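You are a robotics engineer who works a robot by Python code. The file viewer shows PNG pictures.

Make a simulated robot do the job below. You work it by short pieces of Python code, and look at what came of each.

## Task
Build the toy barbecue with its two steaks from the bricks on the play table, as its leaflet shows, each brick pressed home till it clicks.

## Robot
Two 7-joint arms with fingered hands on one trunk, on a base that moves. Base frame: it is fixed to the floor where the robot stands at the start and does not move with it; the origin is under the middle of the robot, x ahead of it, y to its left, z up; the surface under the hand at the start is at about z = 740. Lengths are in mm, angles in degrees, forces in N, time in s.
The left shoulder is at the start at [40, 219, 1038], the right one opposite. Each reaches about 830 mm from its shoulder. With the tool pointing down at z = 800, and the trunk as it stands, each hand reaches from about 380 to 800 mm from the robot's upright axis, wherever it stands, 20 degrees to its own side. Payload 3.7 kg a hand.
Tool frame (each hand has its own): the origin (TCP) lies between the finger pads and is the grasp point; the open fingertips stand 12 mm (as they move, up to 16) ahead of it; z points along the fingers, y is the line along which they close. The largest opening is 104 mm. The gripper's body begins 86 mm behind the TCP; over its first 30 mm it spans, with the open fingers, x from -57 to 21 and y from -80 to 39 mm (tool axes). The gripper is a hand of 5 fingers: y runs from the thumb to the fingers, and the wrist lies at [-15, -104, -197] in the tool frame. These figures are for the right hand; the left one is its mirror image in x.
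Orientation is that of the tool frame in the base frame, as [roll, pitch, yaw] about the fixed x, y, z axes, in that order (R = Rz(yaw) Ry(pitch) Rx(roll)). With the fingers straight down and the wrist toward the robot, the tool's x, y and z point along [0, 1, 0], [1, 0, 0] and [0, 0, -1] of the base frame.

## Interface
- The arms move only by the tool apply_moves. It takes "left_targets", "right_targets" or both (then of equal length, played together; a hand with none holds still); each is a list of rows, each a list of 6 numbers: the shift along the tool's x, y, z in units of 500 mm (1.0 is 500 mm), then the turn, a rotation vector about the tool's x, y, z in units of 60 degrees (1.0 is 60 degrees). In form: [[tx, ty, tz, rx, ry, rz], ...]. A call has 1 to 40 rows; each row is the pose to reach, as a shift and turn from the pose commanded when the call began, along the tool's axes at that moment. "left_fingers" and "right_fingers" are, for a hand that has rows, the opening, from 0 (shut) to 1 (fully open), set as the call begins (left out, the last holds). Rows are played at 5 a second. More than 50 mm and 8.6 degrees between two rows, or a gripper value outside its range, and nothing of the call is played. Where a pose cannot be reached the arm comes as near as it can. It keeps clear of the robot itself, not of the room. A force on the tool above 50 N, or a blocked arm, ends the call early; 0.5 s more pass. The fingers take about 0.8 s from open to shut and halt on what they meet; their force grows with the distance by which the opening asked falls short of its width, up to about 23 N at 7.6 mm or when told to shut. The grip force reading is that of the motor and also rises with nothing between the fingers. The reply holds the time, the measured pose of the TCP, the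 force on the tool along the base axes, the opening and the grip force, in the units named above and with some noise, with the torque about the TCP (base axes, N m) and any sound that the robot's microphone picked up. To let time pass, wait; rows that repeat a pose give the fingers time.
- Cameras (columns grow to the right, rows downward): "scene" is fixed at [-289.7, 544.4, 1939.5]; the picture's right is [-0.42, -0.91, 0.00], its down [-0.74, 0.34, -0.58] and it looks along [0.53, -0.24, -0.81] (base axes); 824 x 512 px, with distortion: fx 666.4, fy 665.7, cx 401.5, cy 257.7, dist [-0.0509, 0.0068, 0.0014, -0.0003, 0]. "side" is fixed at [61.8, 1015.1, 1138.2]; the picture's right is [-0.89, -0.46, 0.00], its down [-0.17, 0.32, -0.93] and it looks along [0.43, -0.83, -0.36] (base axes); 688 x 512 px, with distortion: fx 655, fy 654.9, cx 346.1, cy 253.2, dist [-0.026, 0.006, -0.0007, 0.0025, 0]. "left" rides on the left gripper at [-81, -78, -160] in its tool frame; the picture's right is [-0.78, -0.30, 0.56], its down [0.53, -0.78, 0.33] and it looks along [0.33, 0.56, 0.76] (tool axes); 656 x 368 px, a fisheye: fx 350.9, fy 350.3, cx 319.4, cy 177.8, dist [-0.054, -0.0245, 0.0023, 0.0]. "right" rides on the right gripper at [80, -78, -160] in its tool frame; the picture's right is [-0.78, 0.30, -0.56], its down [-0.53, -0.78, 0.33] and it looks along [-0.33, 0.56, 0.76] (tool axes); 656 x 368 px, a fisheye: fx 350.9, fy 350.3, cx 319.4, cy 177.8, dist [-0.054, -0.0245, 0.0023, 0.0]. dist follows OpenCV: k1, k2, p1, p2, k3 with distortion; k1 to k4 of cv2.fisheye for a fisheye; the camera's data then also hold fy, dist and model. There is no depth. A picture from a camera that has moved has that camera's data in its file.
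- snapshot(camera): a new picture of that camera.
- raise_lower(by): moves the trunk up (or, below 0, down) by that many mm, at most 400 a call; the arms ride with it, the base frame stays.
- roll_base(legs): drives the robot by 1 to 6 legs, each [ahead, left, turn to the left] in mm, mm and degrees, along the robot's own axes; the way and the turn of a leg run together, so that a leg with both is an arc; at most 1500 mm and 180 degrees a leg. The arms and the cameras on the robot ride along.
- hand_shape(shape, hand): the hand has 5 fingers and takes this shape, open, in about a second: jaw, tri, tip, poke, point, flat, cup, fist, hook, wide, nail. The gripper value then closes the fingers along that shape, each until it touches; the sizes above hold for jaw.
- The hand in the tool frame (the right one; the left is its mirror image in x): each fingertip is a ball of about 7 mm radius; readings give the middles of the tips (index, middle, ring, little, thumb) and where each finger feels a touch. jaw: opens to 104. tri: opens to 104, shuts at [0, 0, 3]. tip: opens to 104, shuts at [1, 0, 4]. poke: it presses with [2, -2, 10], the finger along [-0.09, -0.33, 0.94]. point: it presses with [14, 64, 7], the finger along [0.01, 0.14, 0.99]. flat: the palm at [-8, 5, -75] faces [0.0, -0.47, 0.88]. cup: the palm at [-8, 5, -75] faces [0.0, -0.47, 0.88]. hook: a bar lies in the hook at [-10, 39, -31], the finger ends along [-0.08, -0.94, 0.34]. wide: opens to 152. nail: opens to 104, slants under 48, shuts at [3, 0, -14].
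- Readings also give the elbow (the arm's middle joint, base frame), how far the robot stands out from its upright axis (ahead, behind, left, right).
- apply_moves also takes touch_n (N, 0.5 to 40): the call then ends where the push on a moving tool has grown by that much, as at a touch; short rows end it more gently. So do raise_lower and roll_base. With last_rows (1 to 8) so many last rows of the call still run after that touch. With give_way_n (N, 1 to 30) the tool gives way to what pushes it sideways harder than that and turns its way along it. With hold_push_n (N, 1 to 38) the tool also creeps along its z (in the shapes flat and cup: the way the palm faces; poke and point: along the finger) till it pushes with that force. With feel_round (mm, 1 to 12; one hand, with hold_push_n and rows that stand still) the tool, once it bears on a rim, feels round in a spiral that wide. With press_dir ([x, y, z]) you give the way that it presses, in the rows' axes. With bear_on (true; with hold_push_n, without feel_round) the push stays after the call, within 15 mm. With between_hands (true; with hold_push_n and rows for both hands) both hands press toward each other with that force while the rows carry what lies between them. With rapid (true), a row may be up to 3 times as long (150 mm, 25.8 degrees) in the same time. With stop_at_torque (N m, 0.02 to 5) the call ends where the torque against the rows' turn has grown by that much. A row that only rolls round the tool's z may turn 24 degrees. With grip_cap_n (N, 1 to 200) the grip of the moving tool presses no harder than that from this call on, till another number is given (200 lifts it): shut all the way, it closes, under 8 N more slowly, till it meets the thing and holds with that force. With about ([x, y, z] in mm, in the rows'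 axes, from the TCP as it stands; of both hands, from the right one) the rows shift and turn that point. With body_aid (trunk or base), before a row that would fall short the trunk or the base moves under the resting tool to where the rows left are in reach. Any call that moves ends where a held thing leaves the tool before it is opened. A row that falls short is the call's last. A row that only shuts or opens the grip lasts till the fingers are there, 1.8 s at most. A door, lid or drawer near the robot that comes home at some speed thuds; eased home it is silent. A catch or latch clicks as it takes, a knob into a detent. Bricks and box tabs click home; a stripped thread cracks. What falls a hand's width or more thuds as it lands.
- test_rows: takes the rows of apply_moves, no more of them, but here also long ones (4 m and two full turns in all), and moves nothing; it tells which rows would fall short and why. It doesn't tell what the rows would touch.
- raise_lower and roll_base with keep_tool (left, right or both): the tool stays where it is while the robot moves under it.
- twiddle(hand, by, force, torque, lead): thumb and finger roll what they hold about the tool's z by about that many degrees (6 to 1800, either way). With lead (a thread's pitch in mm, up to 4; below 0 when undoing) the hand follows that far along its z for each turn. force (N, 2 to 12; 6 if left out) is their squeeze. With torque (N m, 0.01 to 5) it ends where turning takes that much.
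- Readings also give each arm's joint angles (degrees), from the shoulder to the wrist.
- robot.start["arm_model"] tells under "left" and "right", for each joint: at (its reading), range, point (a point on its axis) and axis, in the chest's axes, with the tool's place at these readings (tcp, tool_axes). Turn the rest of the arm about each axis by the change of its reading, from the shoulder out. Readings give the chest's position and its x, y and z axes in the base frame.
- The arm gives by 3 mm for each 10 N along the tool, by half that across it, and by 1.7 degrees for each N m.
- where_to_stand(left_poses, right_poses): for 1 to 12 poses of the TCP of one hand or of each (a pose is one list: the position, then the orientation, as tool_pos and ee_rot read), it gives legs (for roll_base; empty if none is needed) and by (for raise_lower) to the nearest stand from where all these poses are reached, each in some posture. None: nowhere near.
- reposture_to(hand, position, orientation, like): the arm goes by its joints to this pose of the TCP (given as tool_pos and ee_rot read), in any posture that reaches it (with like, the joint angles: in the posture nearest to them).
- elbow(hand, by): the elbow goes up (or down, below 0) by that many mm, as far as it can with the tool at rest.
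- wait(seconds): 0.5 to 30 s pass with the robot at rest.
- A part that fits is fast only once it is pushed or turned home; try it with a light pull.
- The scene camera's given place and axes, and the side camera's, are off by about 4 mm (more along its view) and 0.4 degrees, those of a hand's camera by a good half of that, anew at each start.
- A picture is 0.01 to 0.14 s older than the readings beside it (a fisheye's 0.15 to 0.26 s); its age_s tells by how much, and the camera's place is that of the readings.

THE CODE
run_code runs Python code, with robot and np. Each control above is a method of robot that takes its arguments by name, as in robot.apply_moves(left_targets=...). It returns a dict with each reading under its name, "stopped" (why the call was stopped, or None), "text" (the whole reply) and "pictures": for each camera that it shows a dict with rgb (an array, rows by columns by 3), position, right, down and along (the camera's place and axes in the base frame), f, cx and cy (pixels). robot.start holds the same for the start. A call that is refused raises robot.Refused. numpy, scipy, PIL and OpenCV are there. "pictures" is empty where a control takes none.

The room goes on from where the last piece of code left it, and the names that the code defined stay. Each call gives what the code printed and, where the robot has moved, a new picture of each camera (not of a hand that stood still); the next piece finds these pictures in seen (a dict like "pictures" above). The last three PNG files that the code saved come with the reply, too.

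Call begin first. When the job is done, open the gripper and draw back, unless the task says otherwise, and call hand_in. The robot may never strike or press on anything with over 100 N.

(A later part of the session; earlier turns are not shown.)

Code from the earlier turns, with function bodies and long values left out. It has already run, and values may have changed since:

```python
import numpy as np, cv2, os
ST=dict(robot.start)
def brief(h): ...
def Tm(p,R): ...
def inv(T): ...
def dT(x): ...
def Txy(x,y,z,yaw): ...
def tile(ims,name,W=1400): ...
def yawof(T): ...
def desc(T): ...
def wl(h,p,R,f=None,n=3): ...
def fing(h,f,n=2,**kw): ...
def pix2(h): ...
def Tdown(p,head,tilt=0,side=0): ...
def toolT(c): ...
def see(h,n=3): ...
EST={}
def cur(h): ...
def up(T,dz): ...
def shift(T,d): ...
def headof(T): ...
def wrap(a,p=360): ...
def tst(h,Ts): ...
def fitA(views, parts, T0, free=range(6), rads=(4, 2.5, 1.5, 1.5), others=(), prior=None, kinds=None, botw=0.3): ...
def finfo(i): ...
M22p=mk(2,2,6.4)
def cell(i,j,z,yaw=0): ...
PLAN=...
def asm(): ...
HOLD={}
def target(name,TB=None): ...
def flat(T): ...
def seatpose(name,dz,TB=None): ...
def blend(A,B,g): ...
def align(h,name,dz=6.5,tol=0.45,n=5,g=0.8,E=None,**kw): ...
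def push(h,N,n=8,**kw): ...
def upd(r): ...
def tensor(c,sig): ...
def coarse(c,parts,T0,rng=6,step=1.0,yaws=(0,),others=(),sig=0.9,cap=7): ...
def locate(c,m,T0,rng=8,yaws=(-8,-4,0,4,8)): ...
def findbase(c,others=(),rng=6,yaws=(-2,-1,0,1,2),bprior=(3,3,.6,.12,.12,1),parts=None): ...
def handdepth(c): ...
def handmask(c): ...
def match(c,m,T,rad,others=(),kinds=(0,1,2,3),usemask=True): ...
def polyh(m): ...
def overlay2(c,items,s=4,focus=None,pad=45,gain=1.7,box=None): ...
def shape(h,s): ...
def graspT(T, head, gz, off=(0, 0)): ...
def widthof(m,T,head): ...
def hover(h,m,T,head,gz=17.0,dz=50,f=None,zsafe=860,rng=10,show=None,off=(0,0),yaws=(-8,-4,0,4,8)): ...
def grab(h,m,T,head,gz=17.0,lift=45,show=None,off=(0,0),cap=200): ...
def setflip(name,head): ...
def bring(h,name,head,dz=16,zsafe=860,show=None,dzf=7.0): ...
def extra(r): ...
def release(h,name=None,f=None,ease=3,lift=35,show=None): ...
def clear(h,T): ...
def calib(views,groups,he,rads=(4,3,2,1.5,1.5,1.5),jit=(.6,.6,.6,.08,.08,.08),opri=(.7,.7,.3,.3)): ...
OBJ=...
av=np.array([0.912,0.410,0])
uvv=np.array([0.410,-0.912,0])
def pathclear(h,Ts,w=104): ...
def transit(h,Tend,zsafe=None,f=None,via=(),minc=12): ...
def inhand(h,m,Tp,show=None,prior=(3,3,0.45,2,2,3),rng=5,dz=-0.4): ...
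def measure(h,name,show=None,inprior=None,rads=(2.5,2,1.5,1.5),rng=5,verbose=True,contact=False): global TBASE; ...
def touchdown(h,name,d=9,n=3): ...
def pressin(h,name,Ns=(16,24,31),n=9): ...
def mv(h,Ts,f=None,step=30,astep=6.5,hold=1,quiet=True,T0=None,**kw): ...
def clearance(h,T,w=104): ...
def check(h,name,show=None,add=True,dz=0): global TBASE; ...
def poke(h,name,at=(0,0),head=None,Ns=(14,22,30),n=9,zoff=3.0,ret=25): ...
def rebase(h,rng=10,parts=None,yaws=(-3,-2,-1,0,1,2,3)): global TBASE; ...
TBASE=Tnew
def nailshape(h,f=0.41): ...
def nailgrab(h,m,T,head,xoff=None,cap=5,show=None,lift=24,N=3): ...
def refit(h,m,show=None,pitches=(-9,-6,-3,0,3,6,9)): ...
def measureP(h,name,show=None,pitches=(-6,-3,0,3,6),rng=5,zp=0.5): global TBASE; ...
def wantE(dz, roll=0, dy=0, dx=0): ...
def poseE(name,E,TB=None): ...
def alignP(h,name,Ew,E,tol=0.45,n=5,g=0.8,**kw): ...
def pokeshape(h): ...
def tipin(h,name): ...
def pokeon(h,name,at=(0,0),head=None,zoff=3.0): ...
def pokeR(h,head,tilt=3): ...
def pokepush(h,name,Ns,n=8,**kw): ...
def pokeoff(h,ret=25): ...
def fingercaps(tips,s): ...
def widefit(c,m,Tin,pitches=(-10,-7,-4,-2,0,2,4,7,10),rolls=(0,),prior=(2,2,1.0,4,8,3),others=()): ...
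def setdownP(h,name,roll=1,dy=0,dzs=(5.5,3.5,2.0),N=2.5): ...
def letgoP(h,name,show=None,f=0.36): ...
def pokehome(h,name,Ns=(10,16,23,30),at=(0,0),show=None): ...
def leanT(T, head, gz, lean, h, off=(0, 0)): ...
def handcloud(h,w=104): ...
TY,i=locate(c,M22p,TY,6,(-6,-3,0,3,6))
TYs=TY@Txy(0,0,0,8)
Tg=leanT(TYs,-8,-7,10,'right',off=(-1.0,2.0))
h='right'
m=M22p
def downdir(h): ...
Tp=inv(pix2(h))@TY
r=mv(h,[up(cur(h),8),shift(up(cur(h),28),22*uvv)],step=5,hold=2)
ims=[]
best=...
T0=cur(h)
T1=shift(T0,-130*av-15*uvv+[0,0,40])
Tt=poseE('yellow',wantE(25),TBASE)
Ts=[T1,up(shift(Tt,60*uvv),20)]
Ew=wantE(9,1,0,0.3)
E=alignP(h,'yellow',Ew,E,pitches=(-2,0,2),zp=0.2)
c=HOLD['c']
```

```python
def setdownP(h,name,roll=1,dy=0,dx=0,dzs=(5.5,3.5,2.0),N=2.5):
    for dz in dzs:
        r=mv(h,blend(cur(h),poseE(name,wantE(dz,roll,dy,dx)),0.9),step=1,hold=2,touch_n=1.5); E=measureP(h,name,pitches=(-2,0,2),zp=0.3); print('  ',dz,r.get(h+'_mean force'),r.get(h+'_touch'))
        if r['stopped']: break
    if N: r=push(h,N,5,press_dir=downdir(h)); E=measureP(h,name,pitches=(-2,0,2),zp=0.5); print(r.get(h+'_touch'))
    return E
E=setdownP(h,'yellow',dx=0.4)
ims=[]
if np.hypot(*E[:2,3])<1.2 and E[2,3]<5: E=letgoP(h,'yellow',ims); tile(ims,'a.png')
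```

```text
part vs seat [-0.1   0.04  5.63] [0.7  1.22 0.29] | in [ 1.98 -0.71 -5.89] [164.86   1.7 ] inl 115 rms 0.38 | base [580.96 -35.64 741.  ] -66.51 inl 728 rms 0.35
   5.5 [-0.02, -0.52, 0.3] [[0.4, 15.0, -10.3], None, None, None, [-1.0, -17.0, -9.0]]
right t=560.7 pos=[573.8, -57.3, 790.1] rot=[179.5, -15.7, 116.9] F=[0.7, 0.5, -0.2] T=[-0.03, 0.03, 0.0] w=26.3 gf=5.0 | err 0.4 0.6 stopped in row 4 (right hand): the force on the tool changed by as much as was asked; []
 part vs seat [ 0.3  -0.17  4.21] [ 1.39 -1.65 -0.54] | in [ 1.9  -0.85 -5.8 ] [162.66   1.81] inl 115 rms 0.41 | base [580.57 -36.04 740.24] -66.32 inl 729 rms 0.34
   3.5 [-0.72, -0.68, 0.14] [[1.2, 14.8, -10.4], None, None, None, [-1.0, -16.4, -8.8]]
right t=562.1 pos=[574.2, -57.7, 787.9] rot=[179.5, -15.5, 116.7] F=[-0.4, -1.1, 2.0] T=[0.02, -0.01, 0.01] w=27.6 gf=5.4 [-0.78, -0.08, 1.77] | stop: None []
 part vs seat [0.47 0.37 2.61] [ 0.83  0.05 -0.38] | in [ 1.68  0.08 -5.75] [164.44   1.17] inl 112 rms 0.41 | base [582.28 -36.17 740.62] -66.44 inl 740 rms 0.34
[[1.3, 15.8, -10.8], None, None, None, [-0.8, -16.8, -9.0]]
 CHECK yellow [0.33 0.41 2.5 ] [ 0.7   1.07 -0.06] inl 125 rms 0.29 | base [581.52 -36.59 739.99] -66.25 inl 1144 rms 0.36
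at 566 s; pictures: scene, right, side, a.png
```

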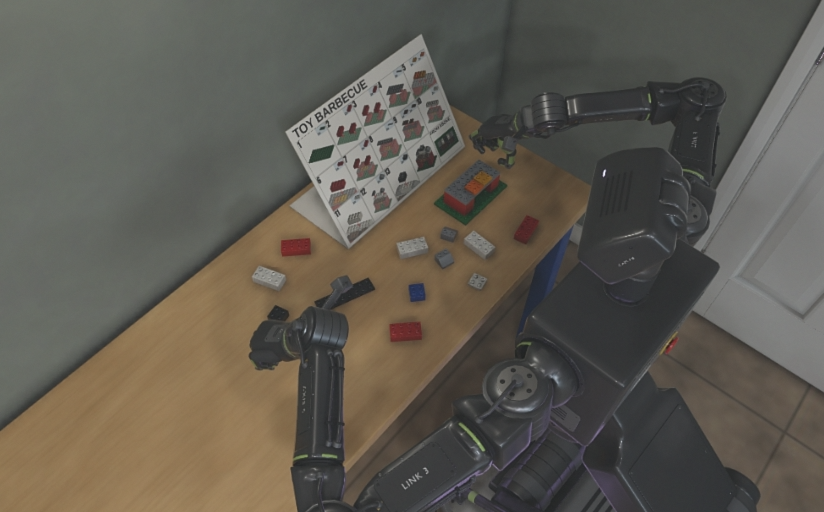

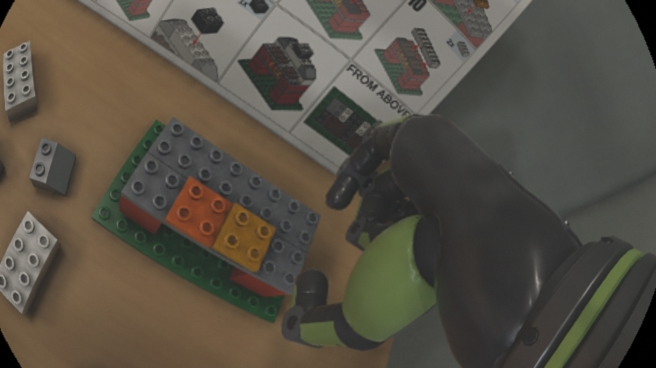

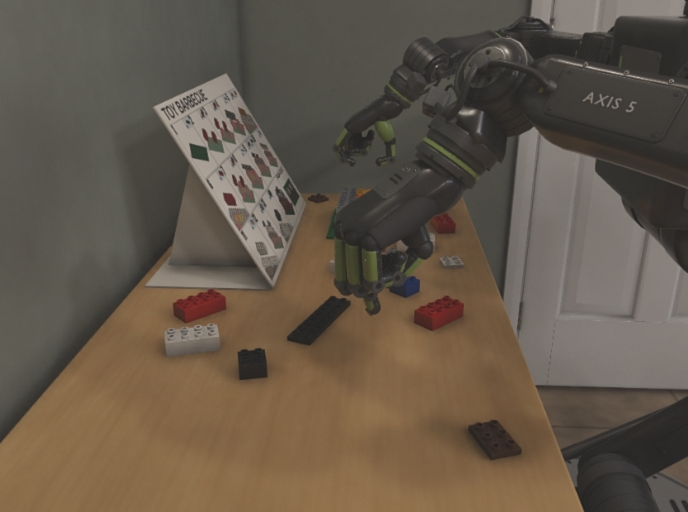

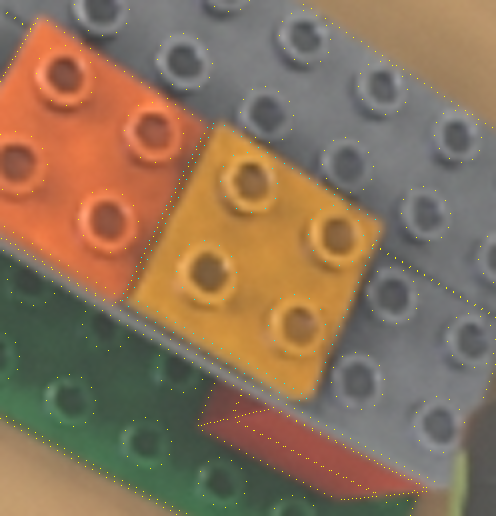

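```python
ims=[]; ok=pokehome('right','yellow',show=ims); tile(ims,'a.png')
m,T=OBJ['R3']; Tg=graspT(T,-54,18); print(tst('right',[up(Tg,100),Tg]))
Tg=graspT(TBASE@PLAN['r6'][1],-66,18); print(tst('right',[up(Tg,50),Tg]),clearance('right',Tg,80))
```

```text
base [581.91 -37.   741.01] -66.40 inl 979 rms 0.34 A=515.5
right t=572.7 pos=[575.0, -59.0, 811.3] rot=[176.8, 0.2, 113.4] F=[-0.9, -0.7, 1.7] T=[0.04, -0.02, -0.01] w=0.0 gf=0.1 | err 7.3 0.4 stopped in row 8 (right hand): the force on the tool changed by as much as was asked; []
  tip [-1.2   1.42 10.62] [[0.5, 5.6, 8.9], None, None, None, None]
right t=574.4 pos=[576.2, -58.2, 808.9] rot=[176.4, 0.0, 113.9] F=[1.3, -0.2, 9.8] T=[0.08, -0.03, 0.0] w=0.0 gf=0.0 [0.32, -0.55, 7.91] | stop: None []
  tip [-1.47  2.83  8.23] [2.6, 0.4, 2.7]
  >> heard: click
right t=576.4 pos=[578.1, -58.7, 807.2] rot=[176.0, 0.1, 113.9] F=[-0.9, -2.7, 15.6] T=[0.05, -0.02, -0.01] w=0.0 gf=0.1 [0.51, -1.74, 14.09] | stop: None []
  tip [-0.03  2.43  5.99] [2.4, -1.6, 3.1]
CLICK
 CHECK yellow [ 0.07  0.08 -0.11] [ 0.41 -0.28  0.16] inl 117 rms 0.40 | base [586.47 -35.39 741.26] -65.00 inl 1104 rms 0.38
every row is in reach
every row is in reach (np.float64(93.82044734349115), np.float64(206.7528819945246))
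at 579 s; pictures: scene, right, side, a.png
```

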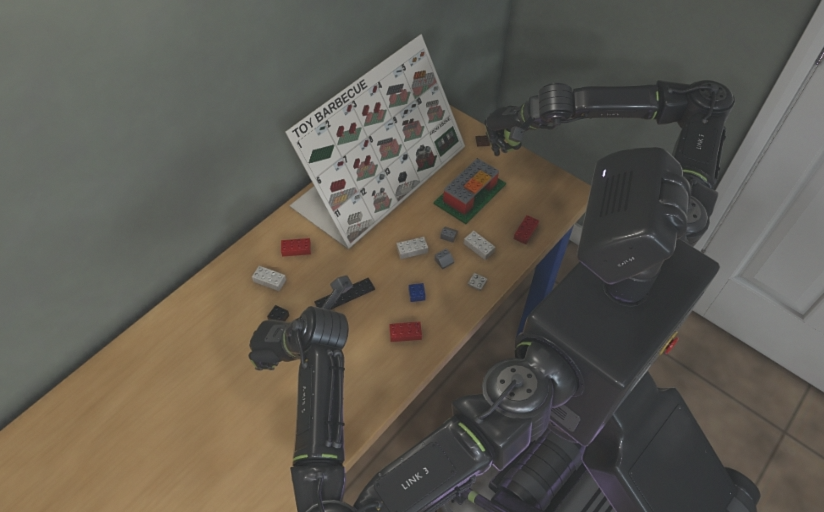

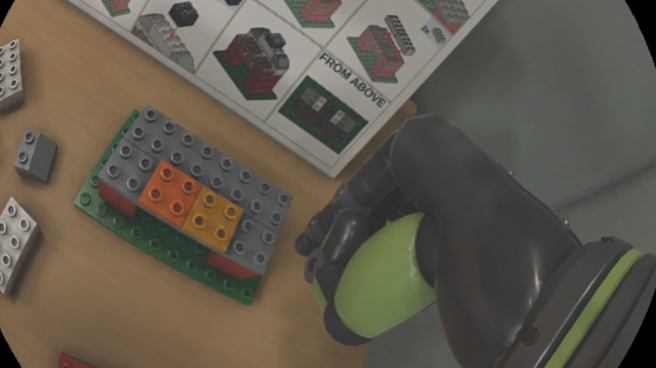

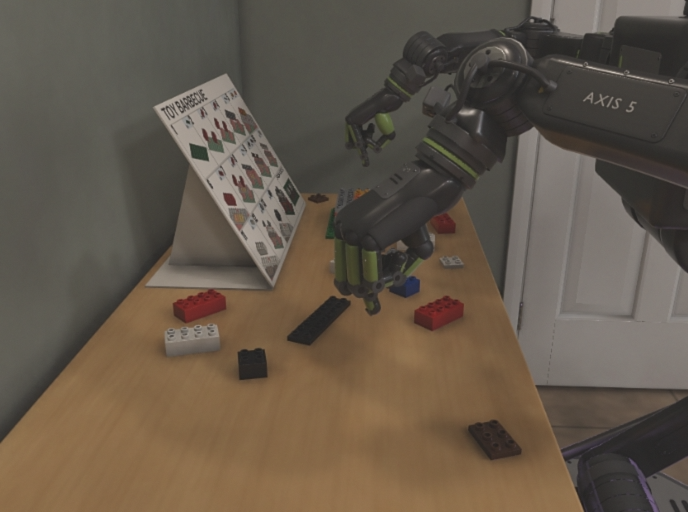

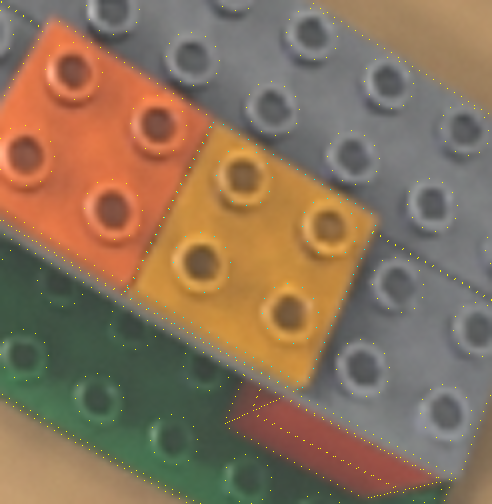

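```python
def target(name,TB=None):
    b=HOLD.get('bias',(0,0)); return (TBASE if TB is None else TB)@Txy(b[0],b[1],0,0)@PLAN[name][1]@dT(np.array([0,0,0,0,0,HOLD['flip']]))
h='right'; shape(h,'tri'); ims=[]
m,T=OBJ['R3']; T=hover(h,m,T,-54,gz=18,show=ims,zsafe=850)
grab(h,m,T,-54,gz=18.5,show=ims)
HOLD['bias']=(0,0.3)
E=bring(h,'r6',-66,show=ims,zsafe=860,dz=20,dzf=9)
tile(ims,'a.png',1800)
```

```text
found xyz=[431.85 -97.07 740.4 ] rpy=[  0.   0. -56.] inl 189 rms 0.30
 found xyz=[430.78 -96.62 740.4 ] rpy=[  0.     0.   -55.61] inl 162 rms 0.34
 before grip xyz=[-1.07  0.56 20.19] rpy=[179.96  -0.11  90.02]
  right t=587.3 pos=[431.6, -96.2, 761.2] rot=[179.9, -0.1, 34.3] F=[-0.6, 0.3, -0.2] T=[-0.01, -0.01, -0.02] w=57.8 gf=22.7 [[8.3, 31.0, 4.7], [-9.0, 31.1, 3.7], None, None, [0.1, -33.5, 2.7]]
 in hand xyz=[ 0.16 -1.03 19.89] rpy=[-179.66    0.03   89.79] inl 152 rms 0.28 w 53.2 23.1
 part vs seat [-1.4   0.87 20.47] [ 0.12 -0.49 -1.33] | in [ 0.92 -1.17 19.9 ] inl 147 rms 0.39 | base [587.15 -35.6  740.8 ] -64.82 inl 638 rms 0.42
 part vs seat [-0.05  0.12  8.95] [0.08 0.67 0.11] | in [ 0.47 -1.13 19.87] inl 147 rms 0.37 | base [585.23 -36.28 741.65] -64.88 inl 563 rms 0.43
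at 593 s; pictures: scene, right, side, a.png
```

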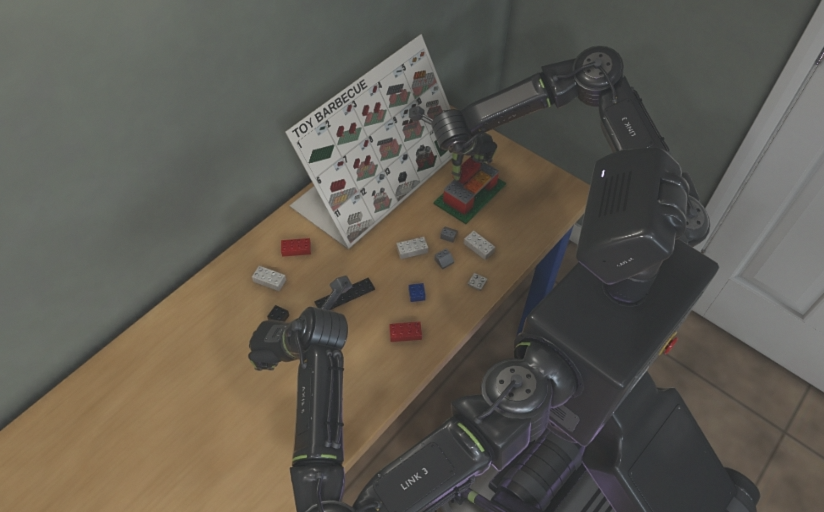

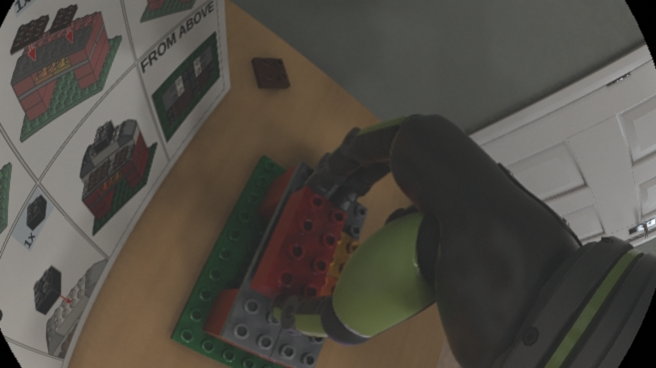

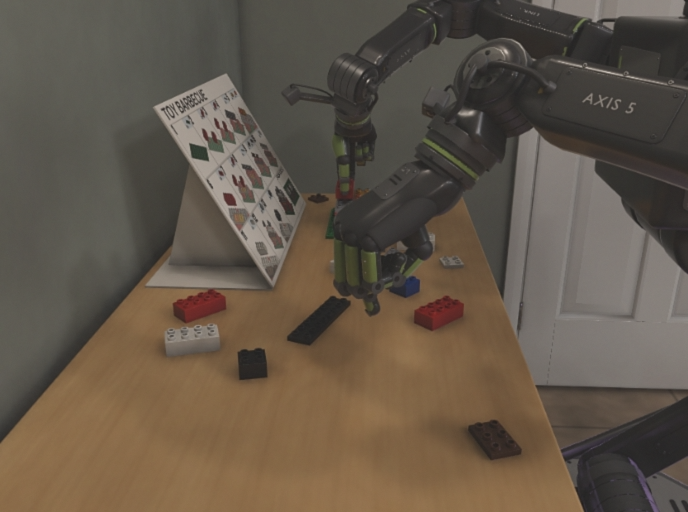

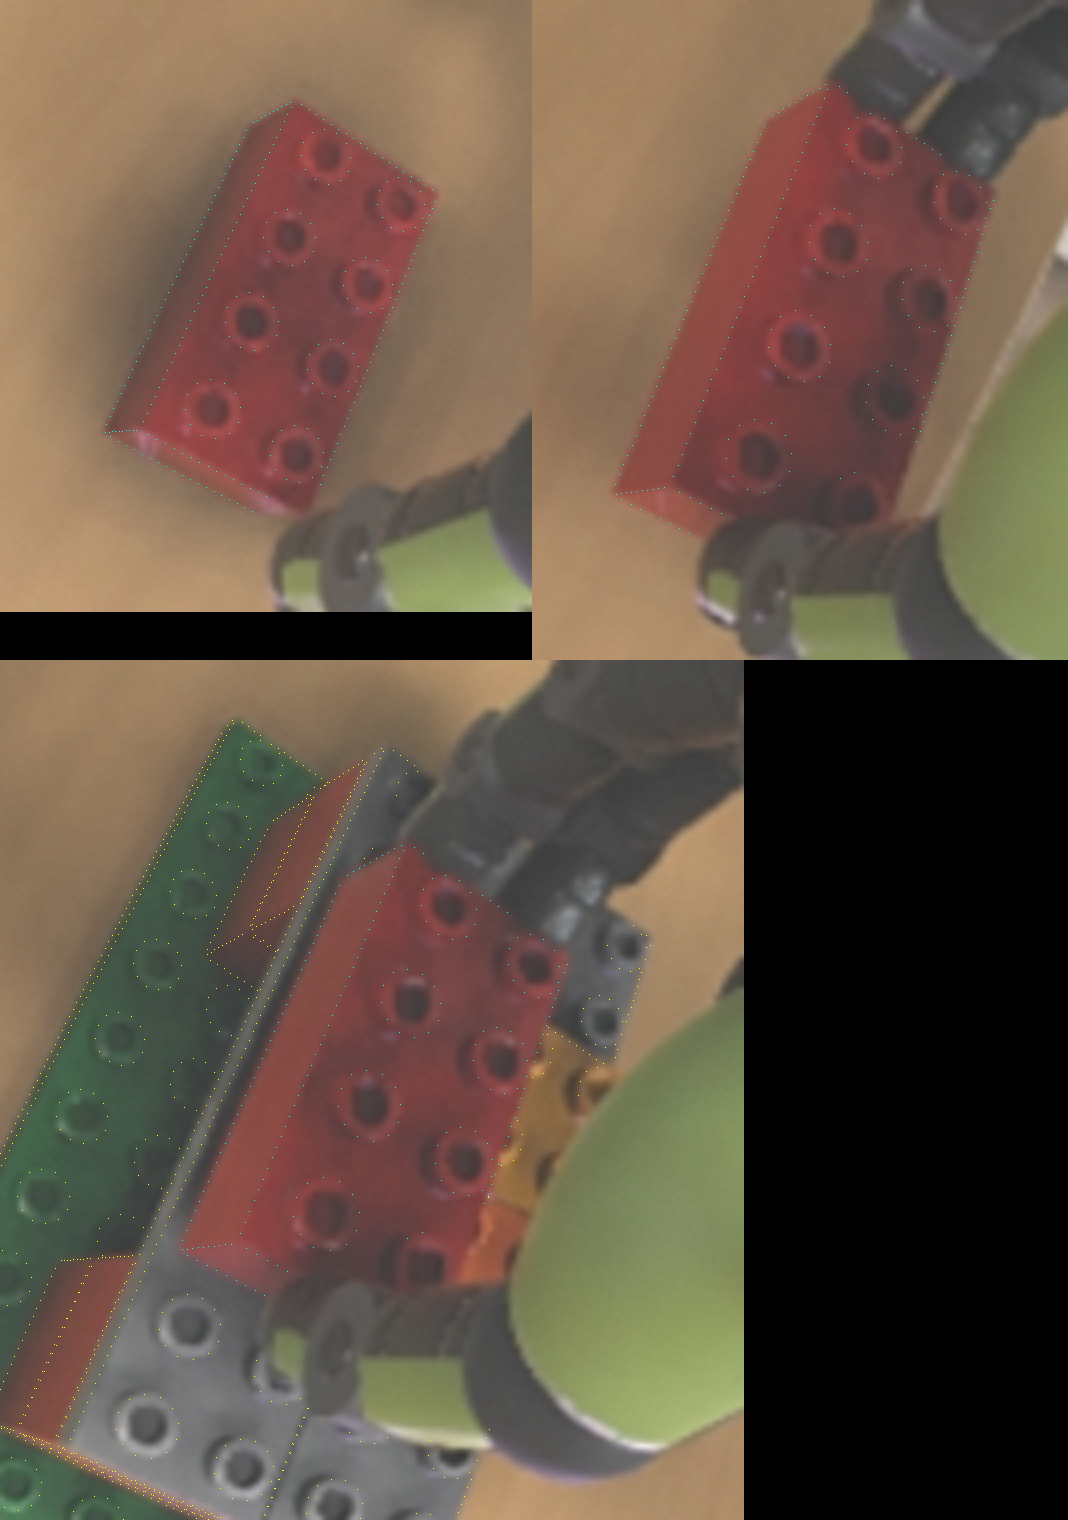

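```python
def seat(h,name,d=10,show=None,f=None,Ns=(16,24,31)):
    E=touchdown(h,name,d)
    if not(E[2,3]<4.6 and np.hypot(*E[:2,3])<1.8): print('NOT ENGAGED'); return False
    ok=pressin(h,name,Ns); print('CLICK' if ok else 'NO CLICK')
    if ok: HOLD['bias']=(0,0); release(h,name,f=f,show=show)
    return ok
ims=[]; ok=seat(h,'r6',show=ims)
if ims: tile(ims,'a.png')
```

```text
right t=594.4 pos=[601.8, -29.8, 816.2] rot=[-178.9, 0.6, 26.3] F=[0.7, 0.7, 0.2] T=[0.01, 0.03, -0.01] w=52.2 gf=23.3 | err 4.8 0.1 stopped in row 7 (right hand): the force on the tool changed by as much as was asked; []
 part vs seat [-0.19  0.7   4.47] [-0.78  1.18  1.59] | in [-0.46 -1.3  19.74] inl 136 rms 0.41 | base [586.13 -36.35 740.99] -64.79 inl 568 rms 0.40
right t=596.3 pos=[601.5, -29.4, 813.4] rot=[-179.4, 0.1, 26.1] F=[-0.4, -0.8, 15.8] T=[-0.01, -0.04, 0.02] w=52.1 gf=22.9 [-0.63, -0.65, 13.1] | stop: None []
 part vs seat [ 0.64 -0.66  2.21] [-0.81  0.12  0.04] | in [-0.59 -1.07 18.99] inl 141 rms 0.37 | base [586.18 -35.66 740.99] -63.67 inl 586 rms 0.39
  >> heard: click
right t=598.3 pos=[602.0, -29.6, 808.4] rot=[-179.5, -0.1, 26.1] F=[-2.0, -1.9, 23.2] T=[-0.04, -0.03, 0.02] w=52.7 gf=22.8 [-1.5, -1.58, 21.21] | stop: None []
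 part vs seat [ 0.49 -0.51 -0.42] [-0.02 -0.12 -0.11] | in [-0.47 -1.2  17.86] inl 146 rms 0.36 | base [587.2  -35.18 740.67] -63.61 inl 540 rms 0.41
CLICK
right t=599.9 pos=[601.6, -28.9, 812.2] rot=[-179.4, 0.5, 26.2] F=[0.1, 0.2, 3.6] T=[-0.1, -0.03, 0.0] w=52.7 gf=23.2 [-0.91, -0.55, 7.35] | stop: None []
 CHECK r6 [ 0.51 -0.21 -0.41] [-0.05 -0.33 -0.07] inl 188 rms 0.35 | base [588.09 -34.77 741.65] -63.60 inl 780 rms 0.45
at 603 s; pictures: scene, right, side, a.png
```

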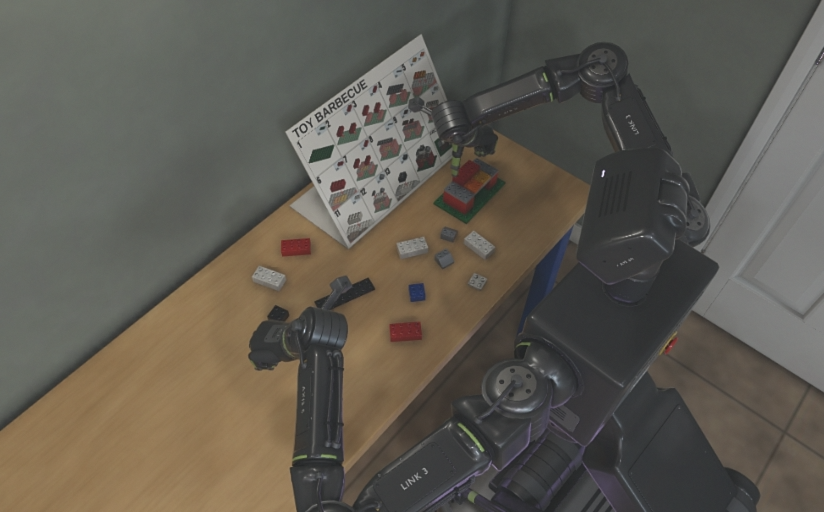

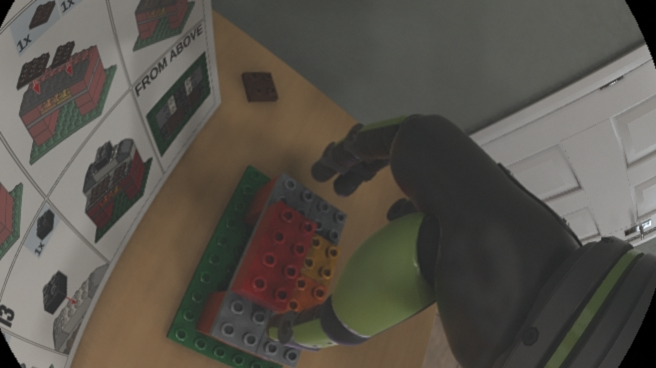

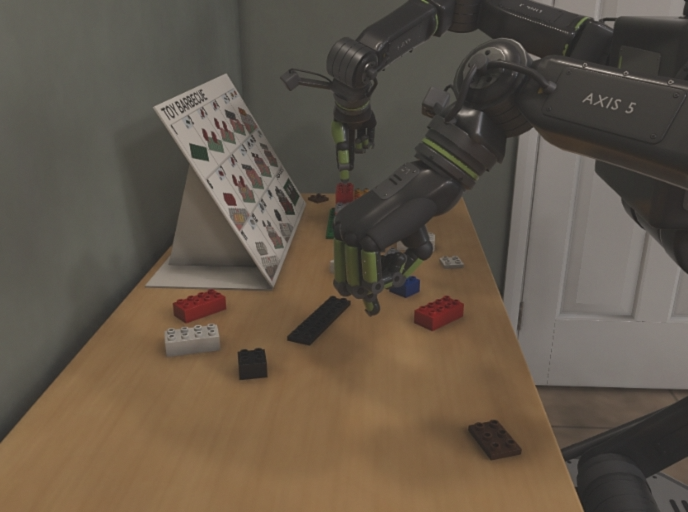

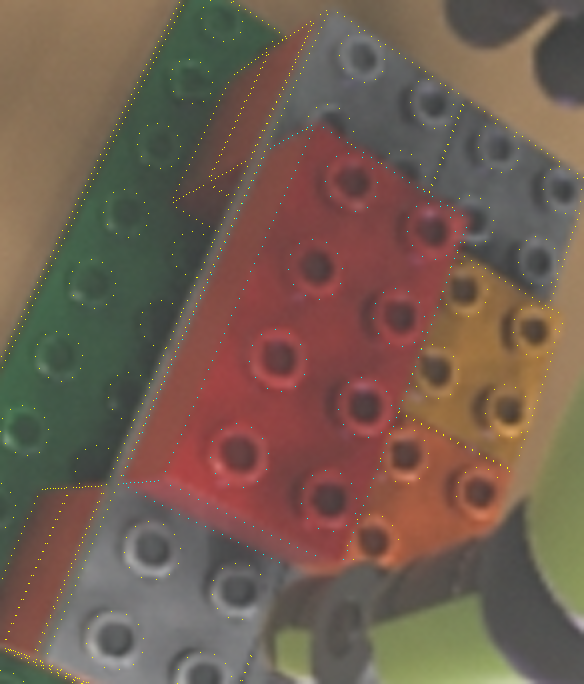

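```python
transit('right',Tdown([590,-110,910],-5),900)
r=upd(robot.roll_base(legs=[[-40,0,0],[0,0,-22]],touch_n=8)); print(r['stopped'],ST['robot x, y, heading'],brief('right'),brief('left'),extra(r)); EST.clear()
h='left'; shape(h,'tri'); ims=[]
m,T=OBJ['R7']; T=hover(h,m,T,70,gz=18,show=ims,zsafe=850)
grab(h,m,T,70,gz=18.5,show=ims); tile(ims,'a.png')
```

```text
None [-2.2, 3.4, -0.1] right t=609.9 pos=[463.8, -323.5, 910.0] rot=[179.8, -0.2, 62.7] F=[-0.2, 0.5, -0.1] T=[0.01, -0.02, 0.0] w=81.4 gf=0.0 left t=609.9 pos=[419.2, 360.2, 869.7] rot=[-179.9, 0.2, 109.8] F=[1.3, -0.7, 0.2] T=[0.0, 0.0, 0.0] w=0.1 gf=0.1 []
 found xyz=[309.72 262.62 740.4 ] rpy=[ 0.    0.   70.09] inl 219 rms 0.39
 found xyz=[308.52 262.15 740.4 ] rpy=[ 0.    0.   70.08] inl 208 rms 0.35
 before grip xyz=[ 0.06  0.23 18.31] rpy=[179.89  -0.02  89.88]
  left t=617.6 pos=[309.4, 261.7, 759.2] rot=[180.0, -0.1, 159.8] F=[0.0, 0.1, 0.3] T=[0.01, -0.03, -0.01] w=52.9 gf=23.0 [[-8.7, 32.4, 4.2], [8.0, 33.2, 4.3], None, None, [0.1, -31.5, 3.2]]
 in hand xyz=[ 0.13  0.37 18.24] rpy=[-179.3    -0.19   89.79] inl 160 rms 0.43 w 52.9 22.8
at 619 s; pictures: scene, right, left, side, a.png
```

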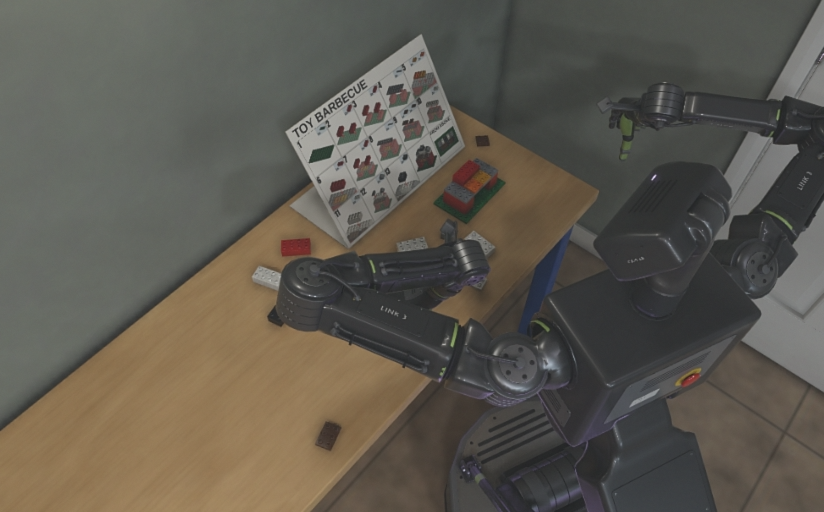

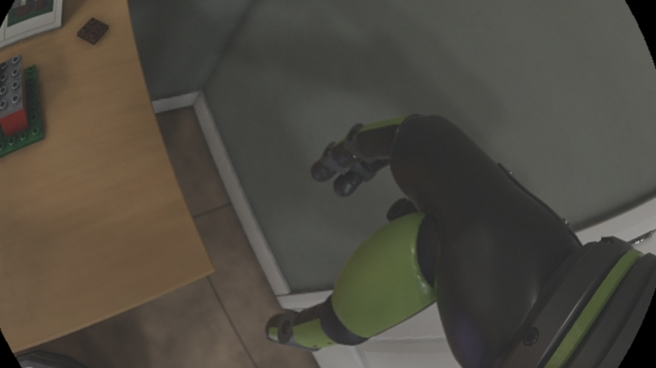

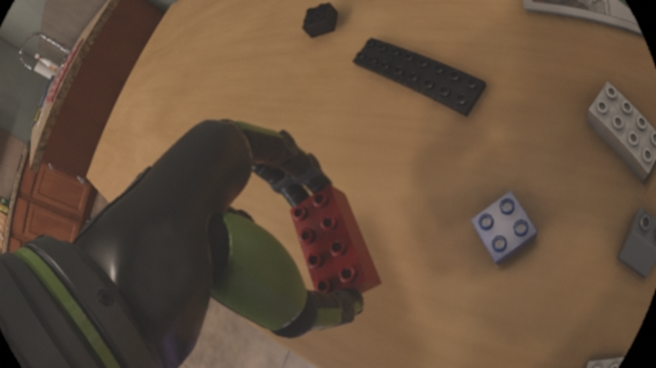

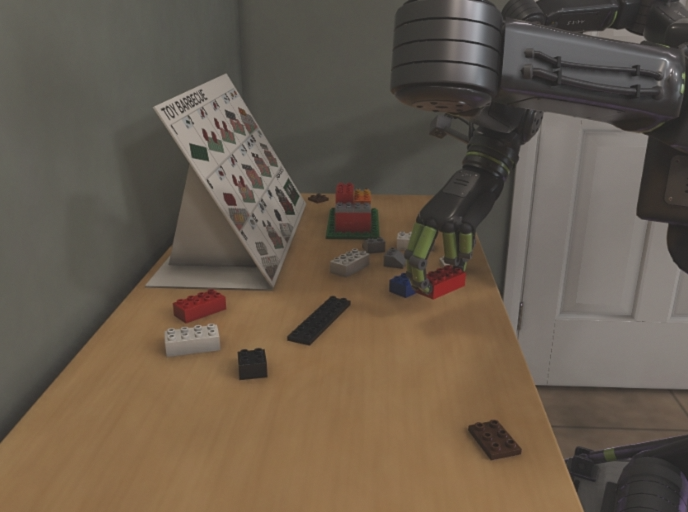

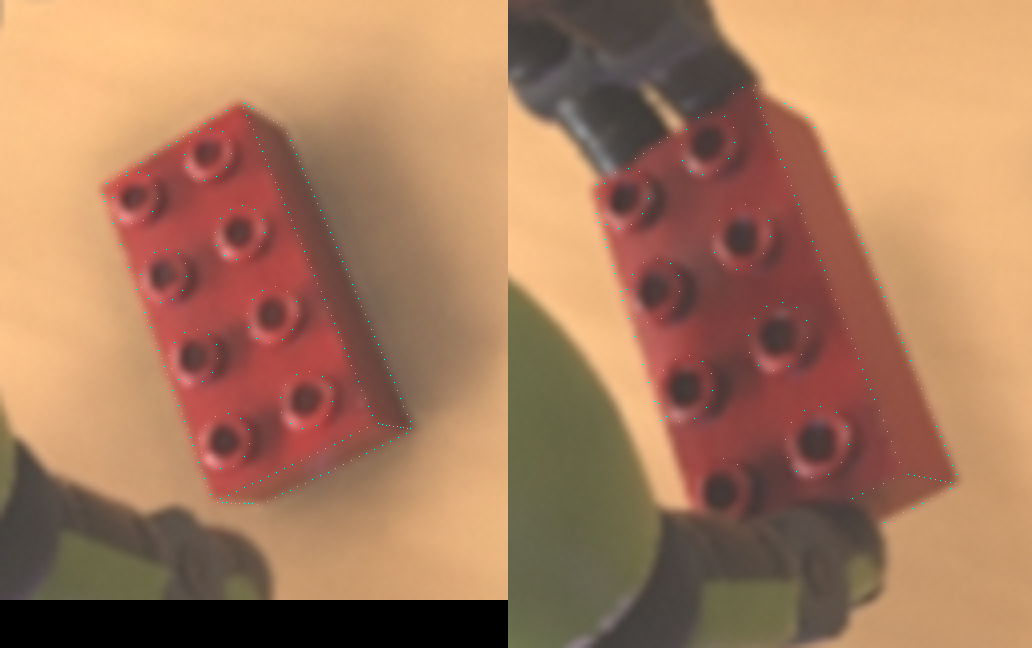

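```python
def bring2(h,name,head,out,dz1=28,dz2=10,dzf=7.5,zsafe=880,show=None,fin=0.3,gap=2.5):
    out=np.array(out,float); HOLD['bias']=tuple(out*gap); setflip(name,head)
    transit(h,seatpose(name,dz1,TBASE),zsafe); E=measure(h,name,rng=8)
    if np.hypot(*E[:2,3])>1.2: mv(h,seatpose(name,dz1-3),step=8,hold=3); E=measure(h,name)
    r=mv(h,seatpose(name,dz2),step=4,hold=2,touch_n=2.5); E=measure(h,name); assert not r['stopped']
    HOLD['bias']=tuple(out*1.0); r=mv(h,seatpose(name,dzf+.5),step=2,hold=3); E=measure(h,name)
    HOLD['bias']=tuple(out*fin); E=inv(target(name,HOLD['TB']))@HOLD['Th']; E=align(h,name,dz=dzf,E=E,tol=0.5,n=4,g=0.7)
    if show is not None: c=HOLD['c']; show.append(overlay2(c,[(PLAN[name][0],HOLD['Th'])]+[(a,HOLD['TB']@b) for a,b in asm()],s=4))
    return E
ims=[]; E=bring2(h,'r7R',25,(1,0),show=ims); tile(ims,'a.png')
```

```text
Traceback (most recent call last):
  File "code80", line 11, in <module>
    ims=[]; E=bring2(h,'r7R',25,(1,0),show=ims); tile(ims,'a.png')
              ~~~~~~^^^^^^^^^^^^^^^^^^^^^^^^^^^
  File "code80", line 4, in bring2
    transit(h,seatpose(name,dz1,TBASE),zsafe); E=measure(h,name,rng=8)
    ~~~~~~~^^^^^^^^^^^^^^^^^^^^^^^^^^^^^^^^^^
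  File "code33", line 23, in transit
    t=tst(h,Ts); assert t.startswith('every'),t
                        ~~~~~~~~~~~~^^^^^^^^^
AssertionError: left hand would fall short: row 1 (row 1: joint 4 at its end (1 is at the shoulder); short by 29.0 mm and 0.0 degrees; another posture of the arm reaches the last pose; with body_aid the robot looks for a place from which the rows are in reach)
at 619 s; pictures: scene, side
```

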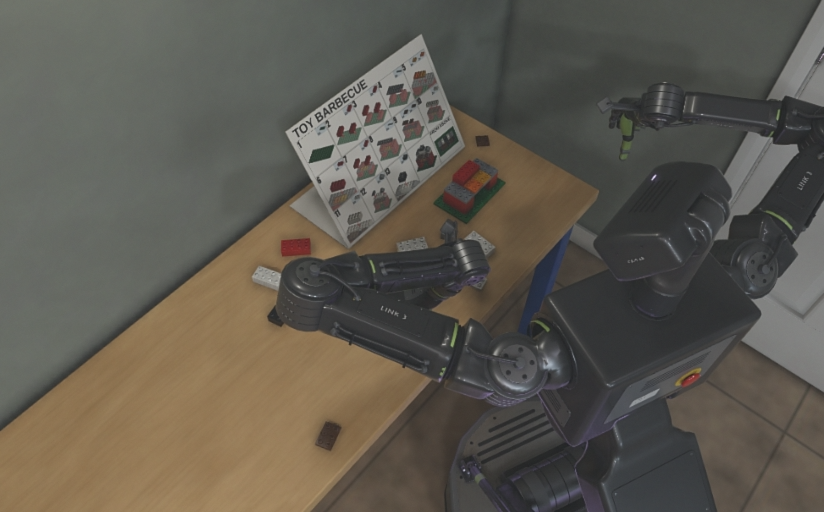

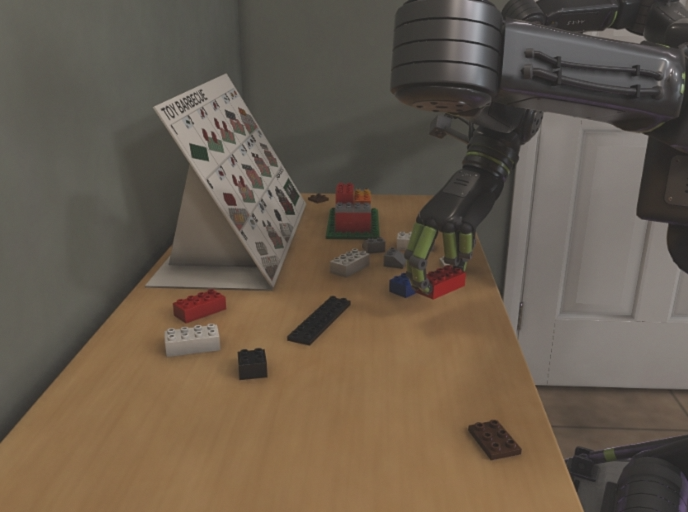

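```python
Tv=Tdown([430,230,840],50); print(tst(h,Tv)); mv(h,Tv,hold=0)
ims=[]; E=bring2(h,'r7R',25,(1,0),show=ims); tile(ims,'a.png')
```

```text
every row is in reach
 part vs seat [ 1.99  0.37 28.51] [-0.54 -0.11  0.83] | in [-0.06  0.5  18.34] inl 119 rms 0.39 | base [587.42 -34.93 740.48] -63.87 inl 319 rms 0.57
 part vs seat [ 0.06 -0.07 25.83] [ 0.26 -0.21 -0.23] | in [-0.08  0.5  18.34] inl 113 rms 0.42 | base [586.52 -34.75 740.15] -63.78 inl 320 rms 0.57
 part vs seat [0.16 0.29 9.85] [ 0.26  0.26 -0.21] | in [ 0.09  0.49 18.3 ] inl 109 rms 0.37 | base [587.12 -34.82 740.15] -63.80 inl 333 rms 0.56
 part vs seat [ 0.38 -0.51  8.88] [-0.26  0.1   0.3 ] | in [-0.    0.44 18.31] inl 110 rms 0.37 | base [586.18 -34.59 739.54] -63.73 inl 317 rms 0.57
 part vs seat [-0.48 -0.25  6.38] [-0.33  0.07  0.32] | in [-0.04  0.44 18.33] inl 102 rms 0.40 | base [587.24 -35.24 740.25] -63.76 inl 314 rms 0.56
 part vs seat [-0.59 -0.69  7.07] [-0.08 -0.07 -0.09] | in [ 0.06  0.5  18.3 ] inl 102 rms 0.41 | base [587.24 -34.87 740.35] -63.78 inl 331 rms 0.54
 part vs seat [-0.08 -0.47  8.16] [-0.29  0.01 -0.13] | in [-0.09  0.44 18.31] inl 108 rms 0.39 | base [586.61 -35.22 740.49] -63.84 inl 331 rms 0.56
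at 631 s; pictures: scene, left, side, a.png
```

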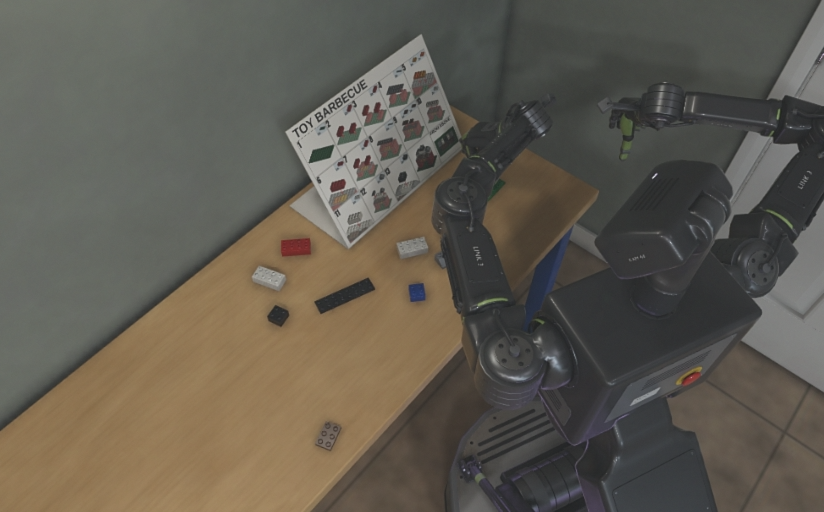

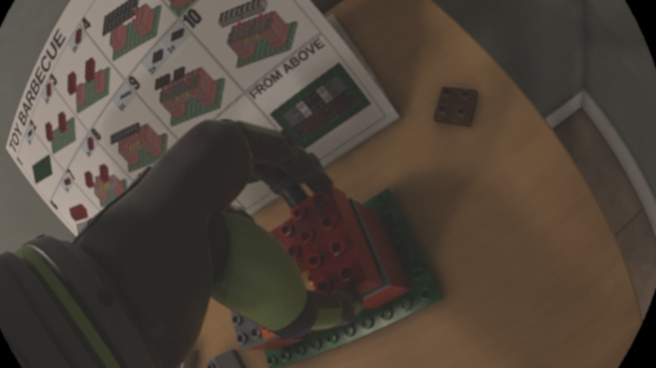

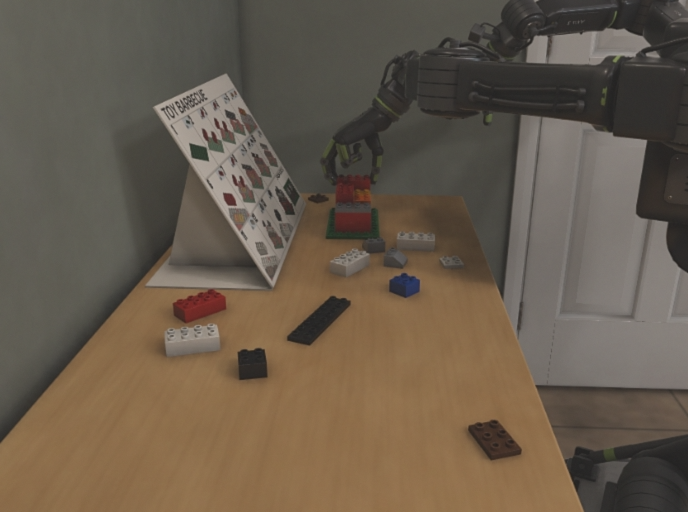

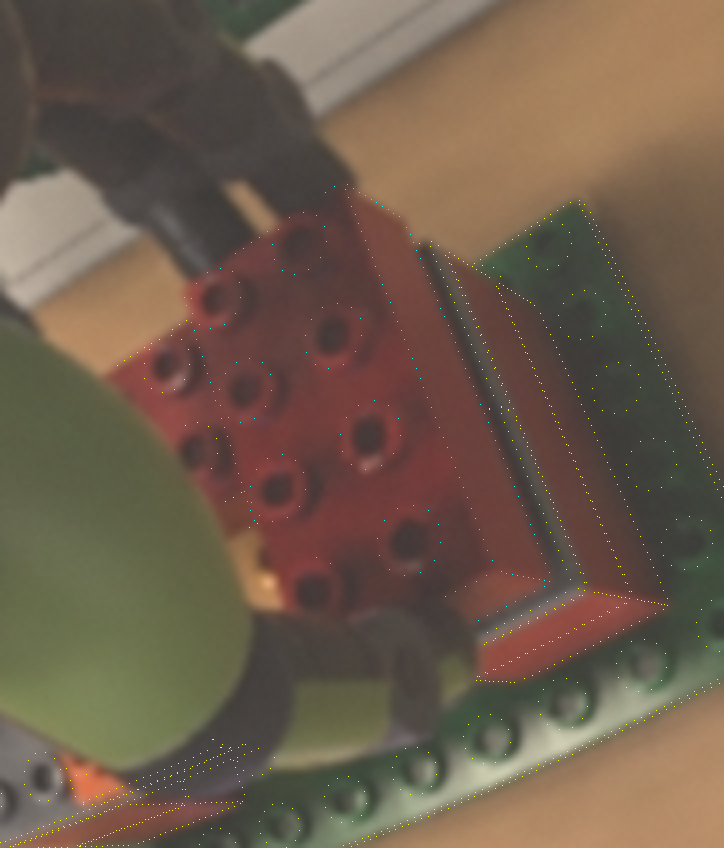

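```python
ims=[]; ok=seat(h,'r7R',show=ims)
if ims: tile(ims,'a.png')
```

```text
left t=633.2 pos=[607.7, -78.1, 813.6] rot=[179.7, 0.3, 115.7] F=[-0.4, 0.4, 1.6] T=[-0.01, 0.03, 0.04] w=52.7 gf=23.0 | err 5.6 0.2 stopped in row 7 (left hand): the force on the tool changed by as much as was asked;  []
 part vs seat [0.15 0.53 2.98] [-0.13 -0.25  0.31] | in [ 0.63  0.64 19.26] inl 103 rms 0.38 | base [586.84 -34.45 739.95] -64.09 inl 330 rms 0.55
left t=635.1 pos=[607.7, -78.9, 812.4] rot=[179.3, 0.4, 115.6] F=[0.1, -0.3, 15.4] T=[-0.03, 0.05, 0.03] w=53.2 gf=22.6 [0.17, 0.21, 13.32] | stop: None []
 part vs seat [0.57 0.79 1.93] [ 0.17 -0.82  0.1 ] | in [ 1.07  1.15 18.89] inl 99 rms 0.35 | base [587.28 -34.67 740.49] -64.14 inl 321 rms 0.55
  >> heard: click
left t=637.1 pos=[607.7, -78.6, 808.3] rot=[178.9, 0.7, 115.7] F=[-0.2, 0.2, 24.2] T=[-0.04, 0.06, 0.04] w=53.2 gf=22.7 [-0.51, 0.39, 21.05] | stop: None []
 part vs seat [ 0.68  0.74 -1.3 ] [ 0.14 -0.78 -0.03] | in [ 1.24  1.15 18.27] inl 84 rms 0.37 | base [587.16 -33.49 740.01] -64.05 inl 304 rms 0.56
CLICK
left t=638.7 pos=[607.1, -79.0, 809.3] rot=[179.4, 0.3, 115.7] F=[1.9, 0.9, 3.0] T=[0.02, -0.06, 0.0] w=53.3 gf=22.6 [0.81, 0.34, 7.34] | stop: None []
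 CHECK r7R [ 0.51  0.66 -1.  ] [0.41 0.09 0.13] inl 116 rms 0.46 | base [587.96 -34.52 739.63] -64.34 inl 319 rms 0.54
at 641 s; pictures: scene, left, side, a.png
```

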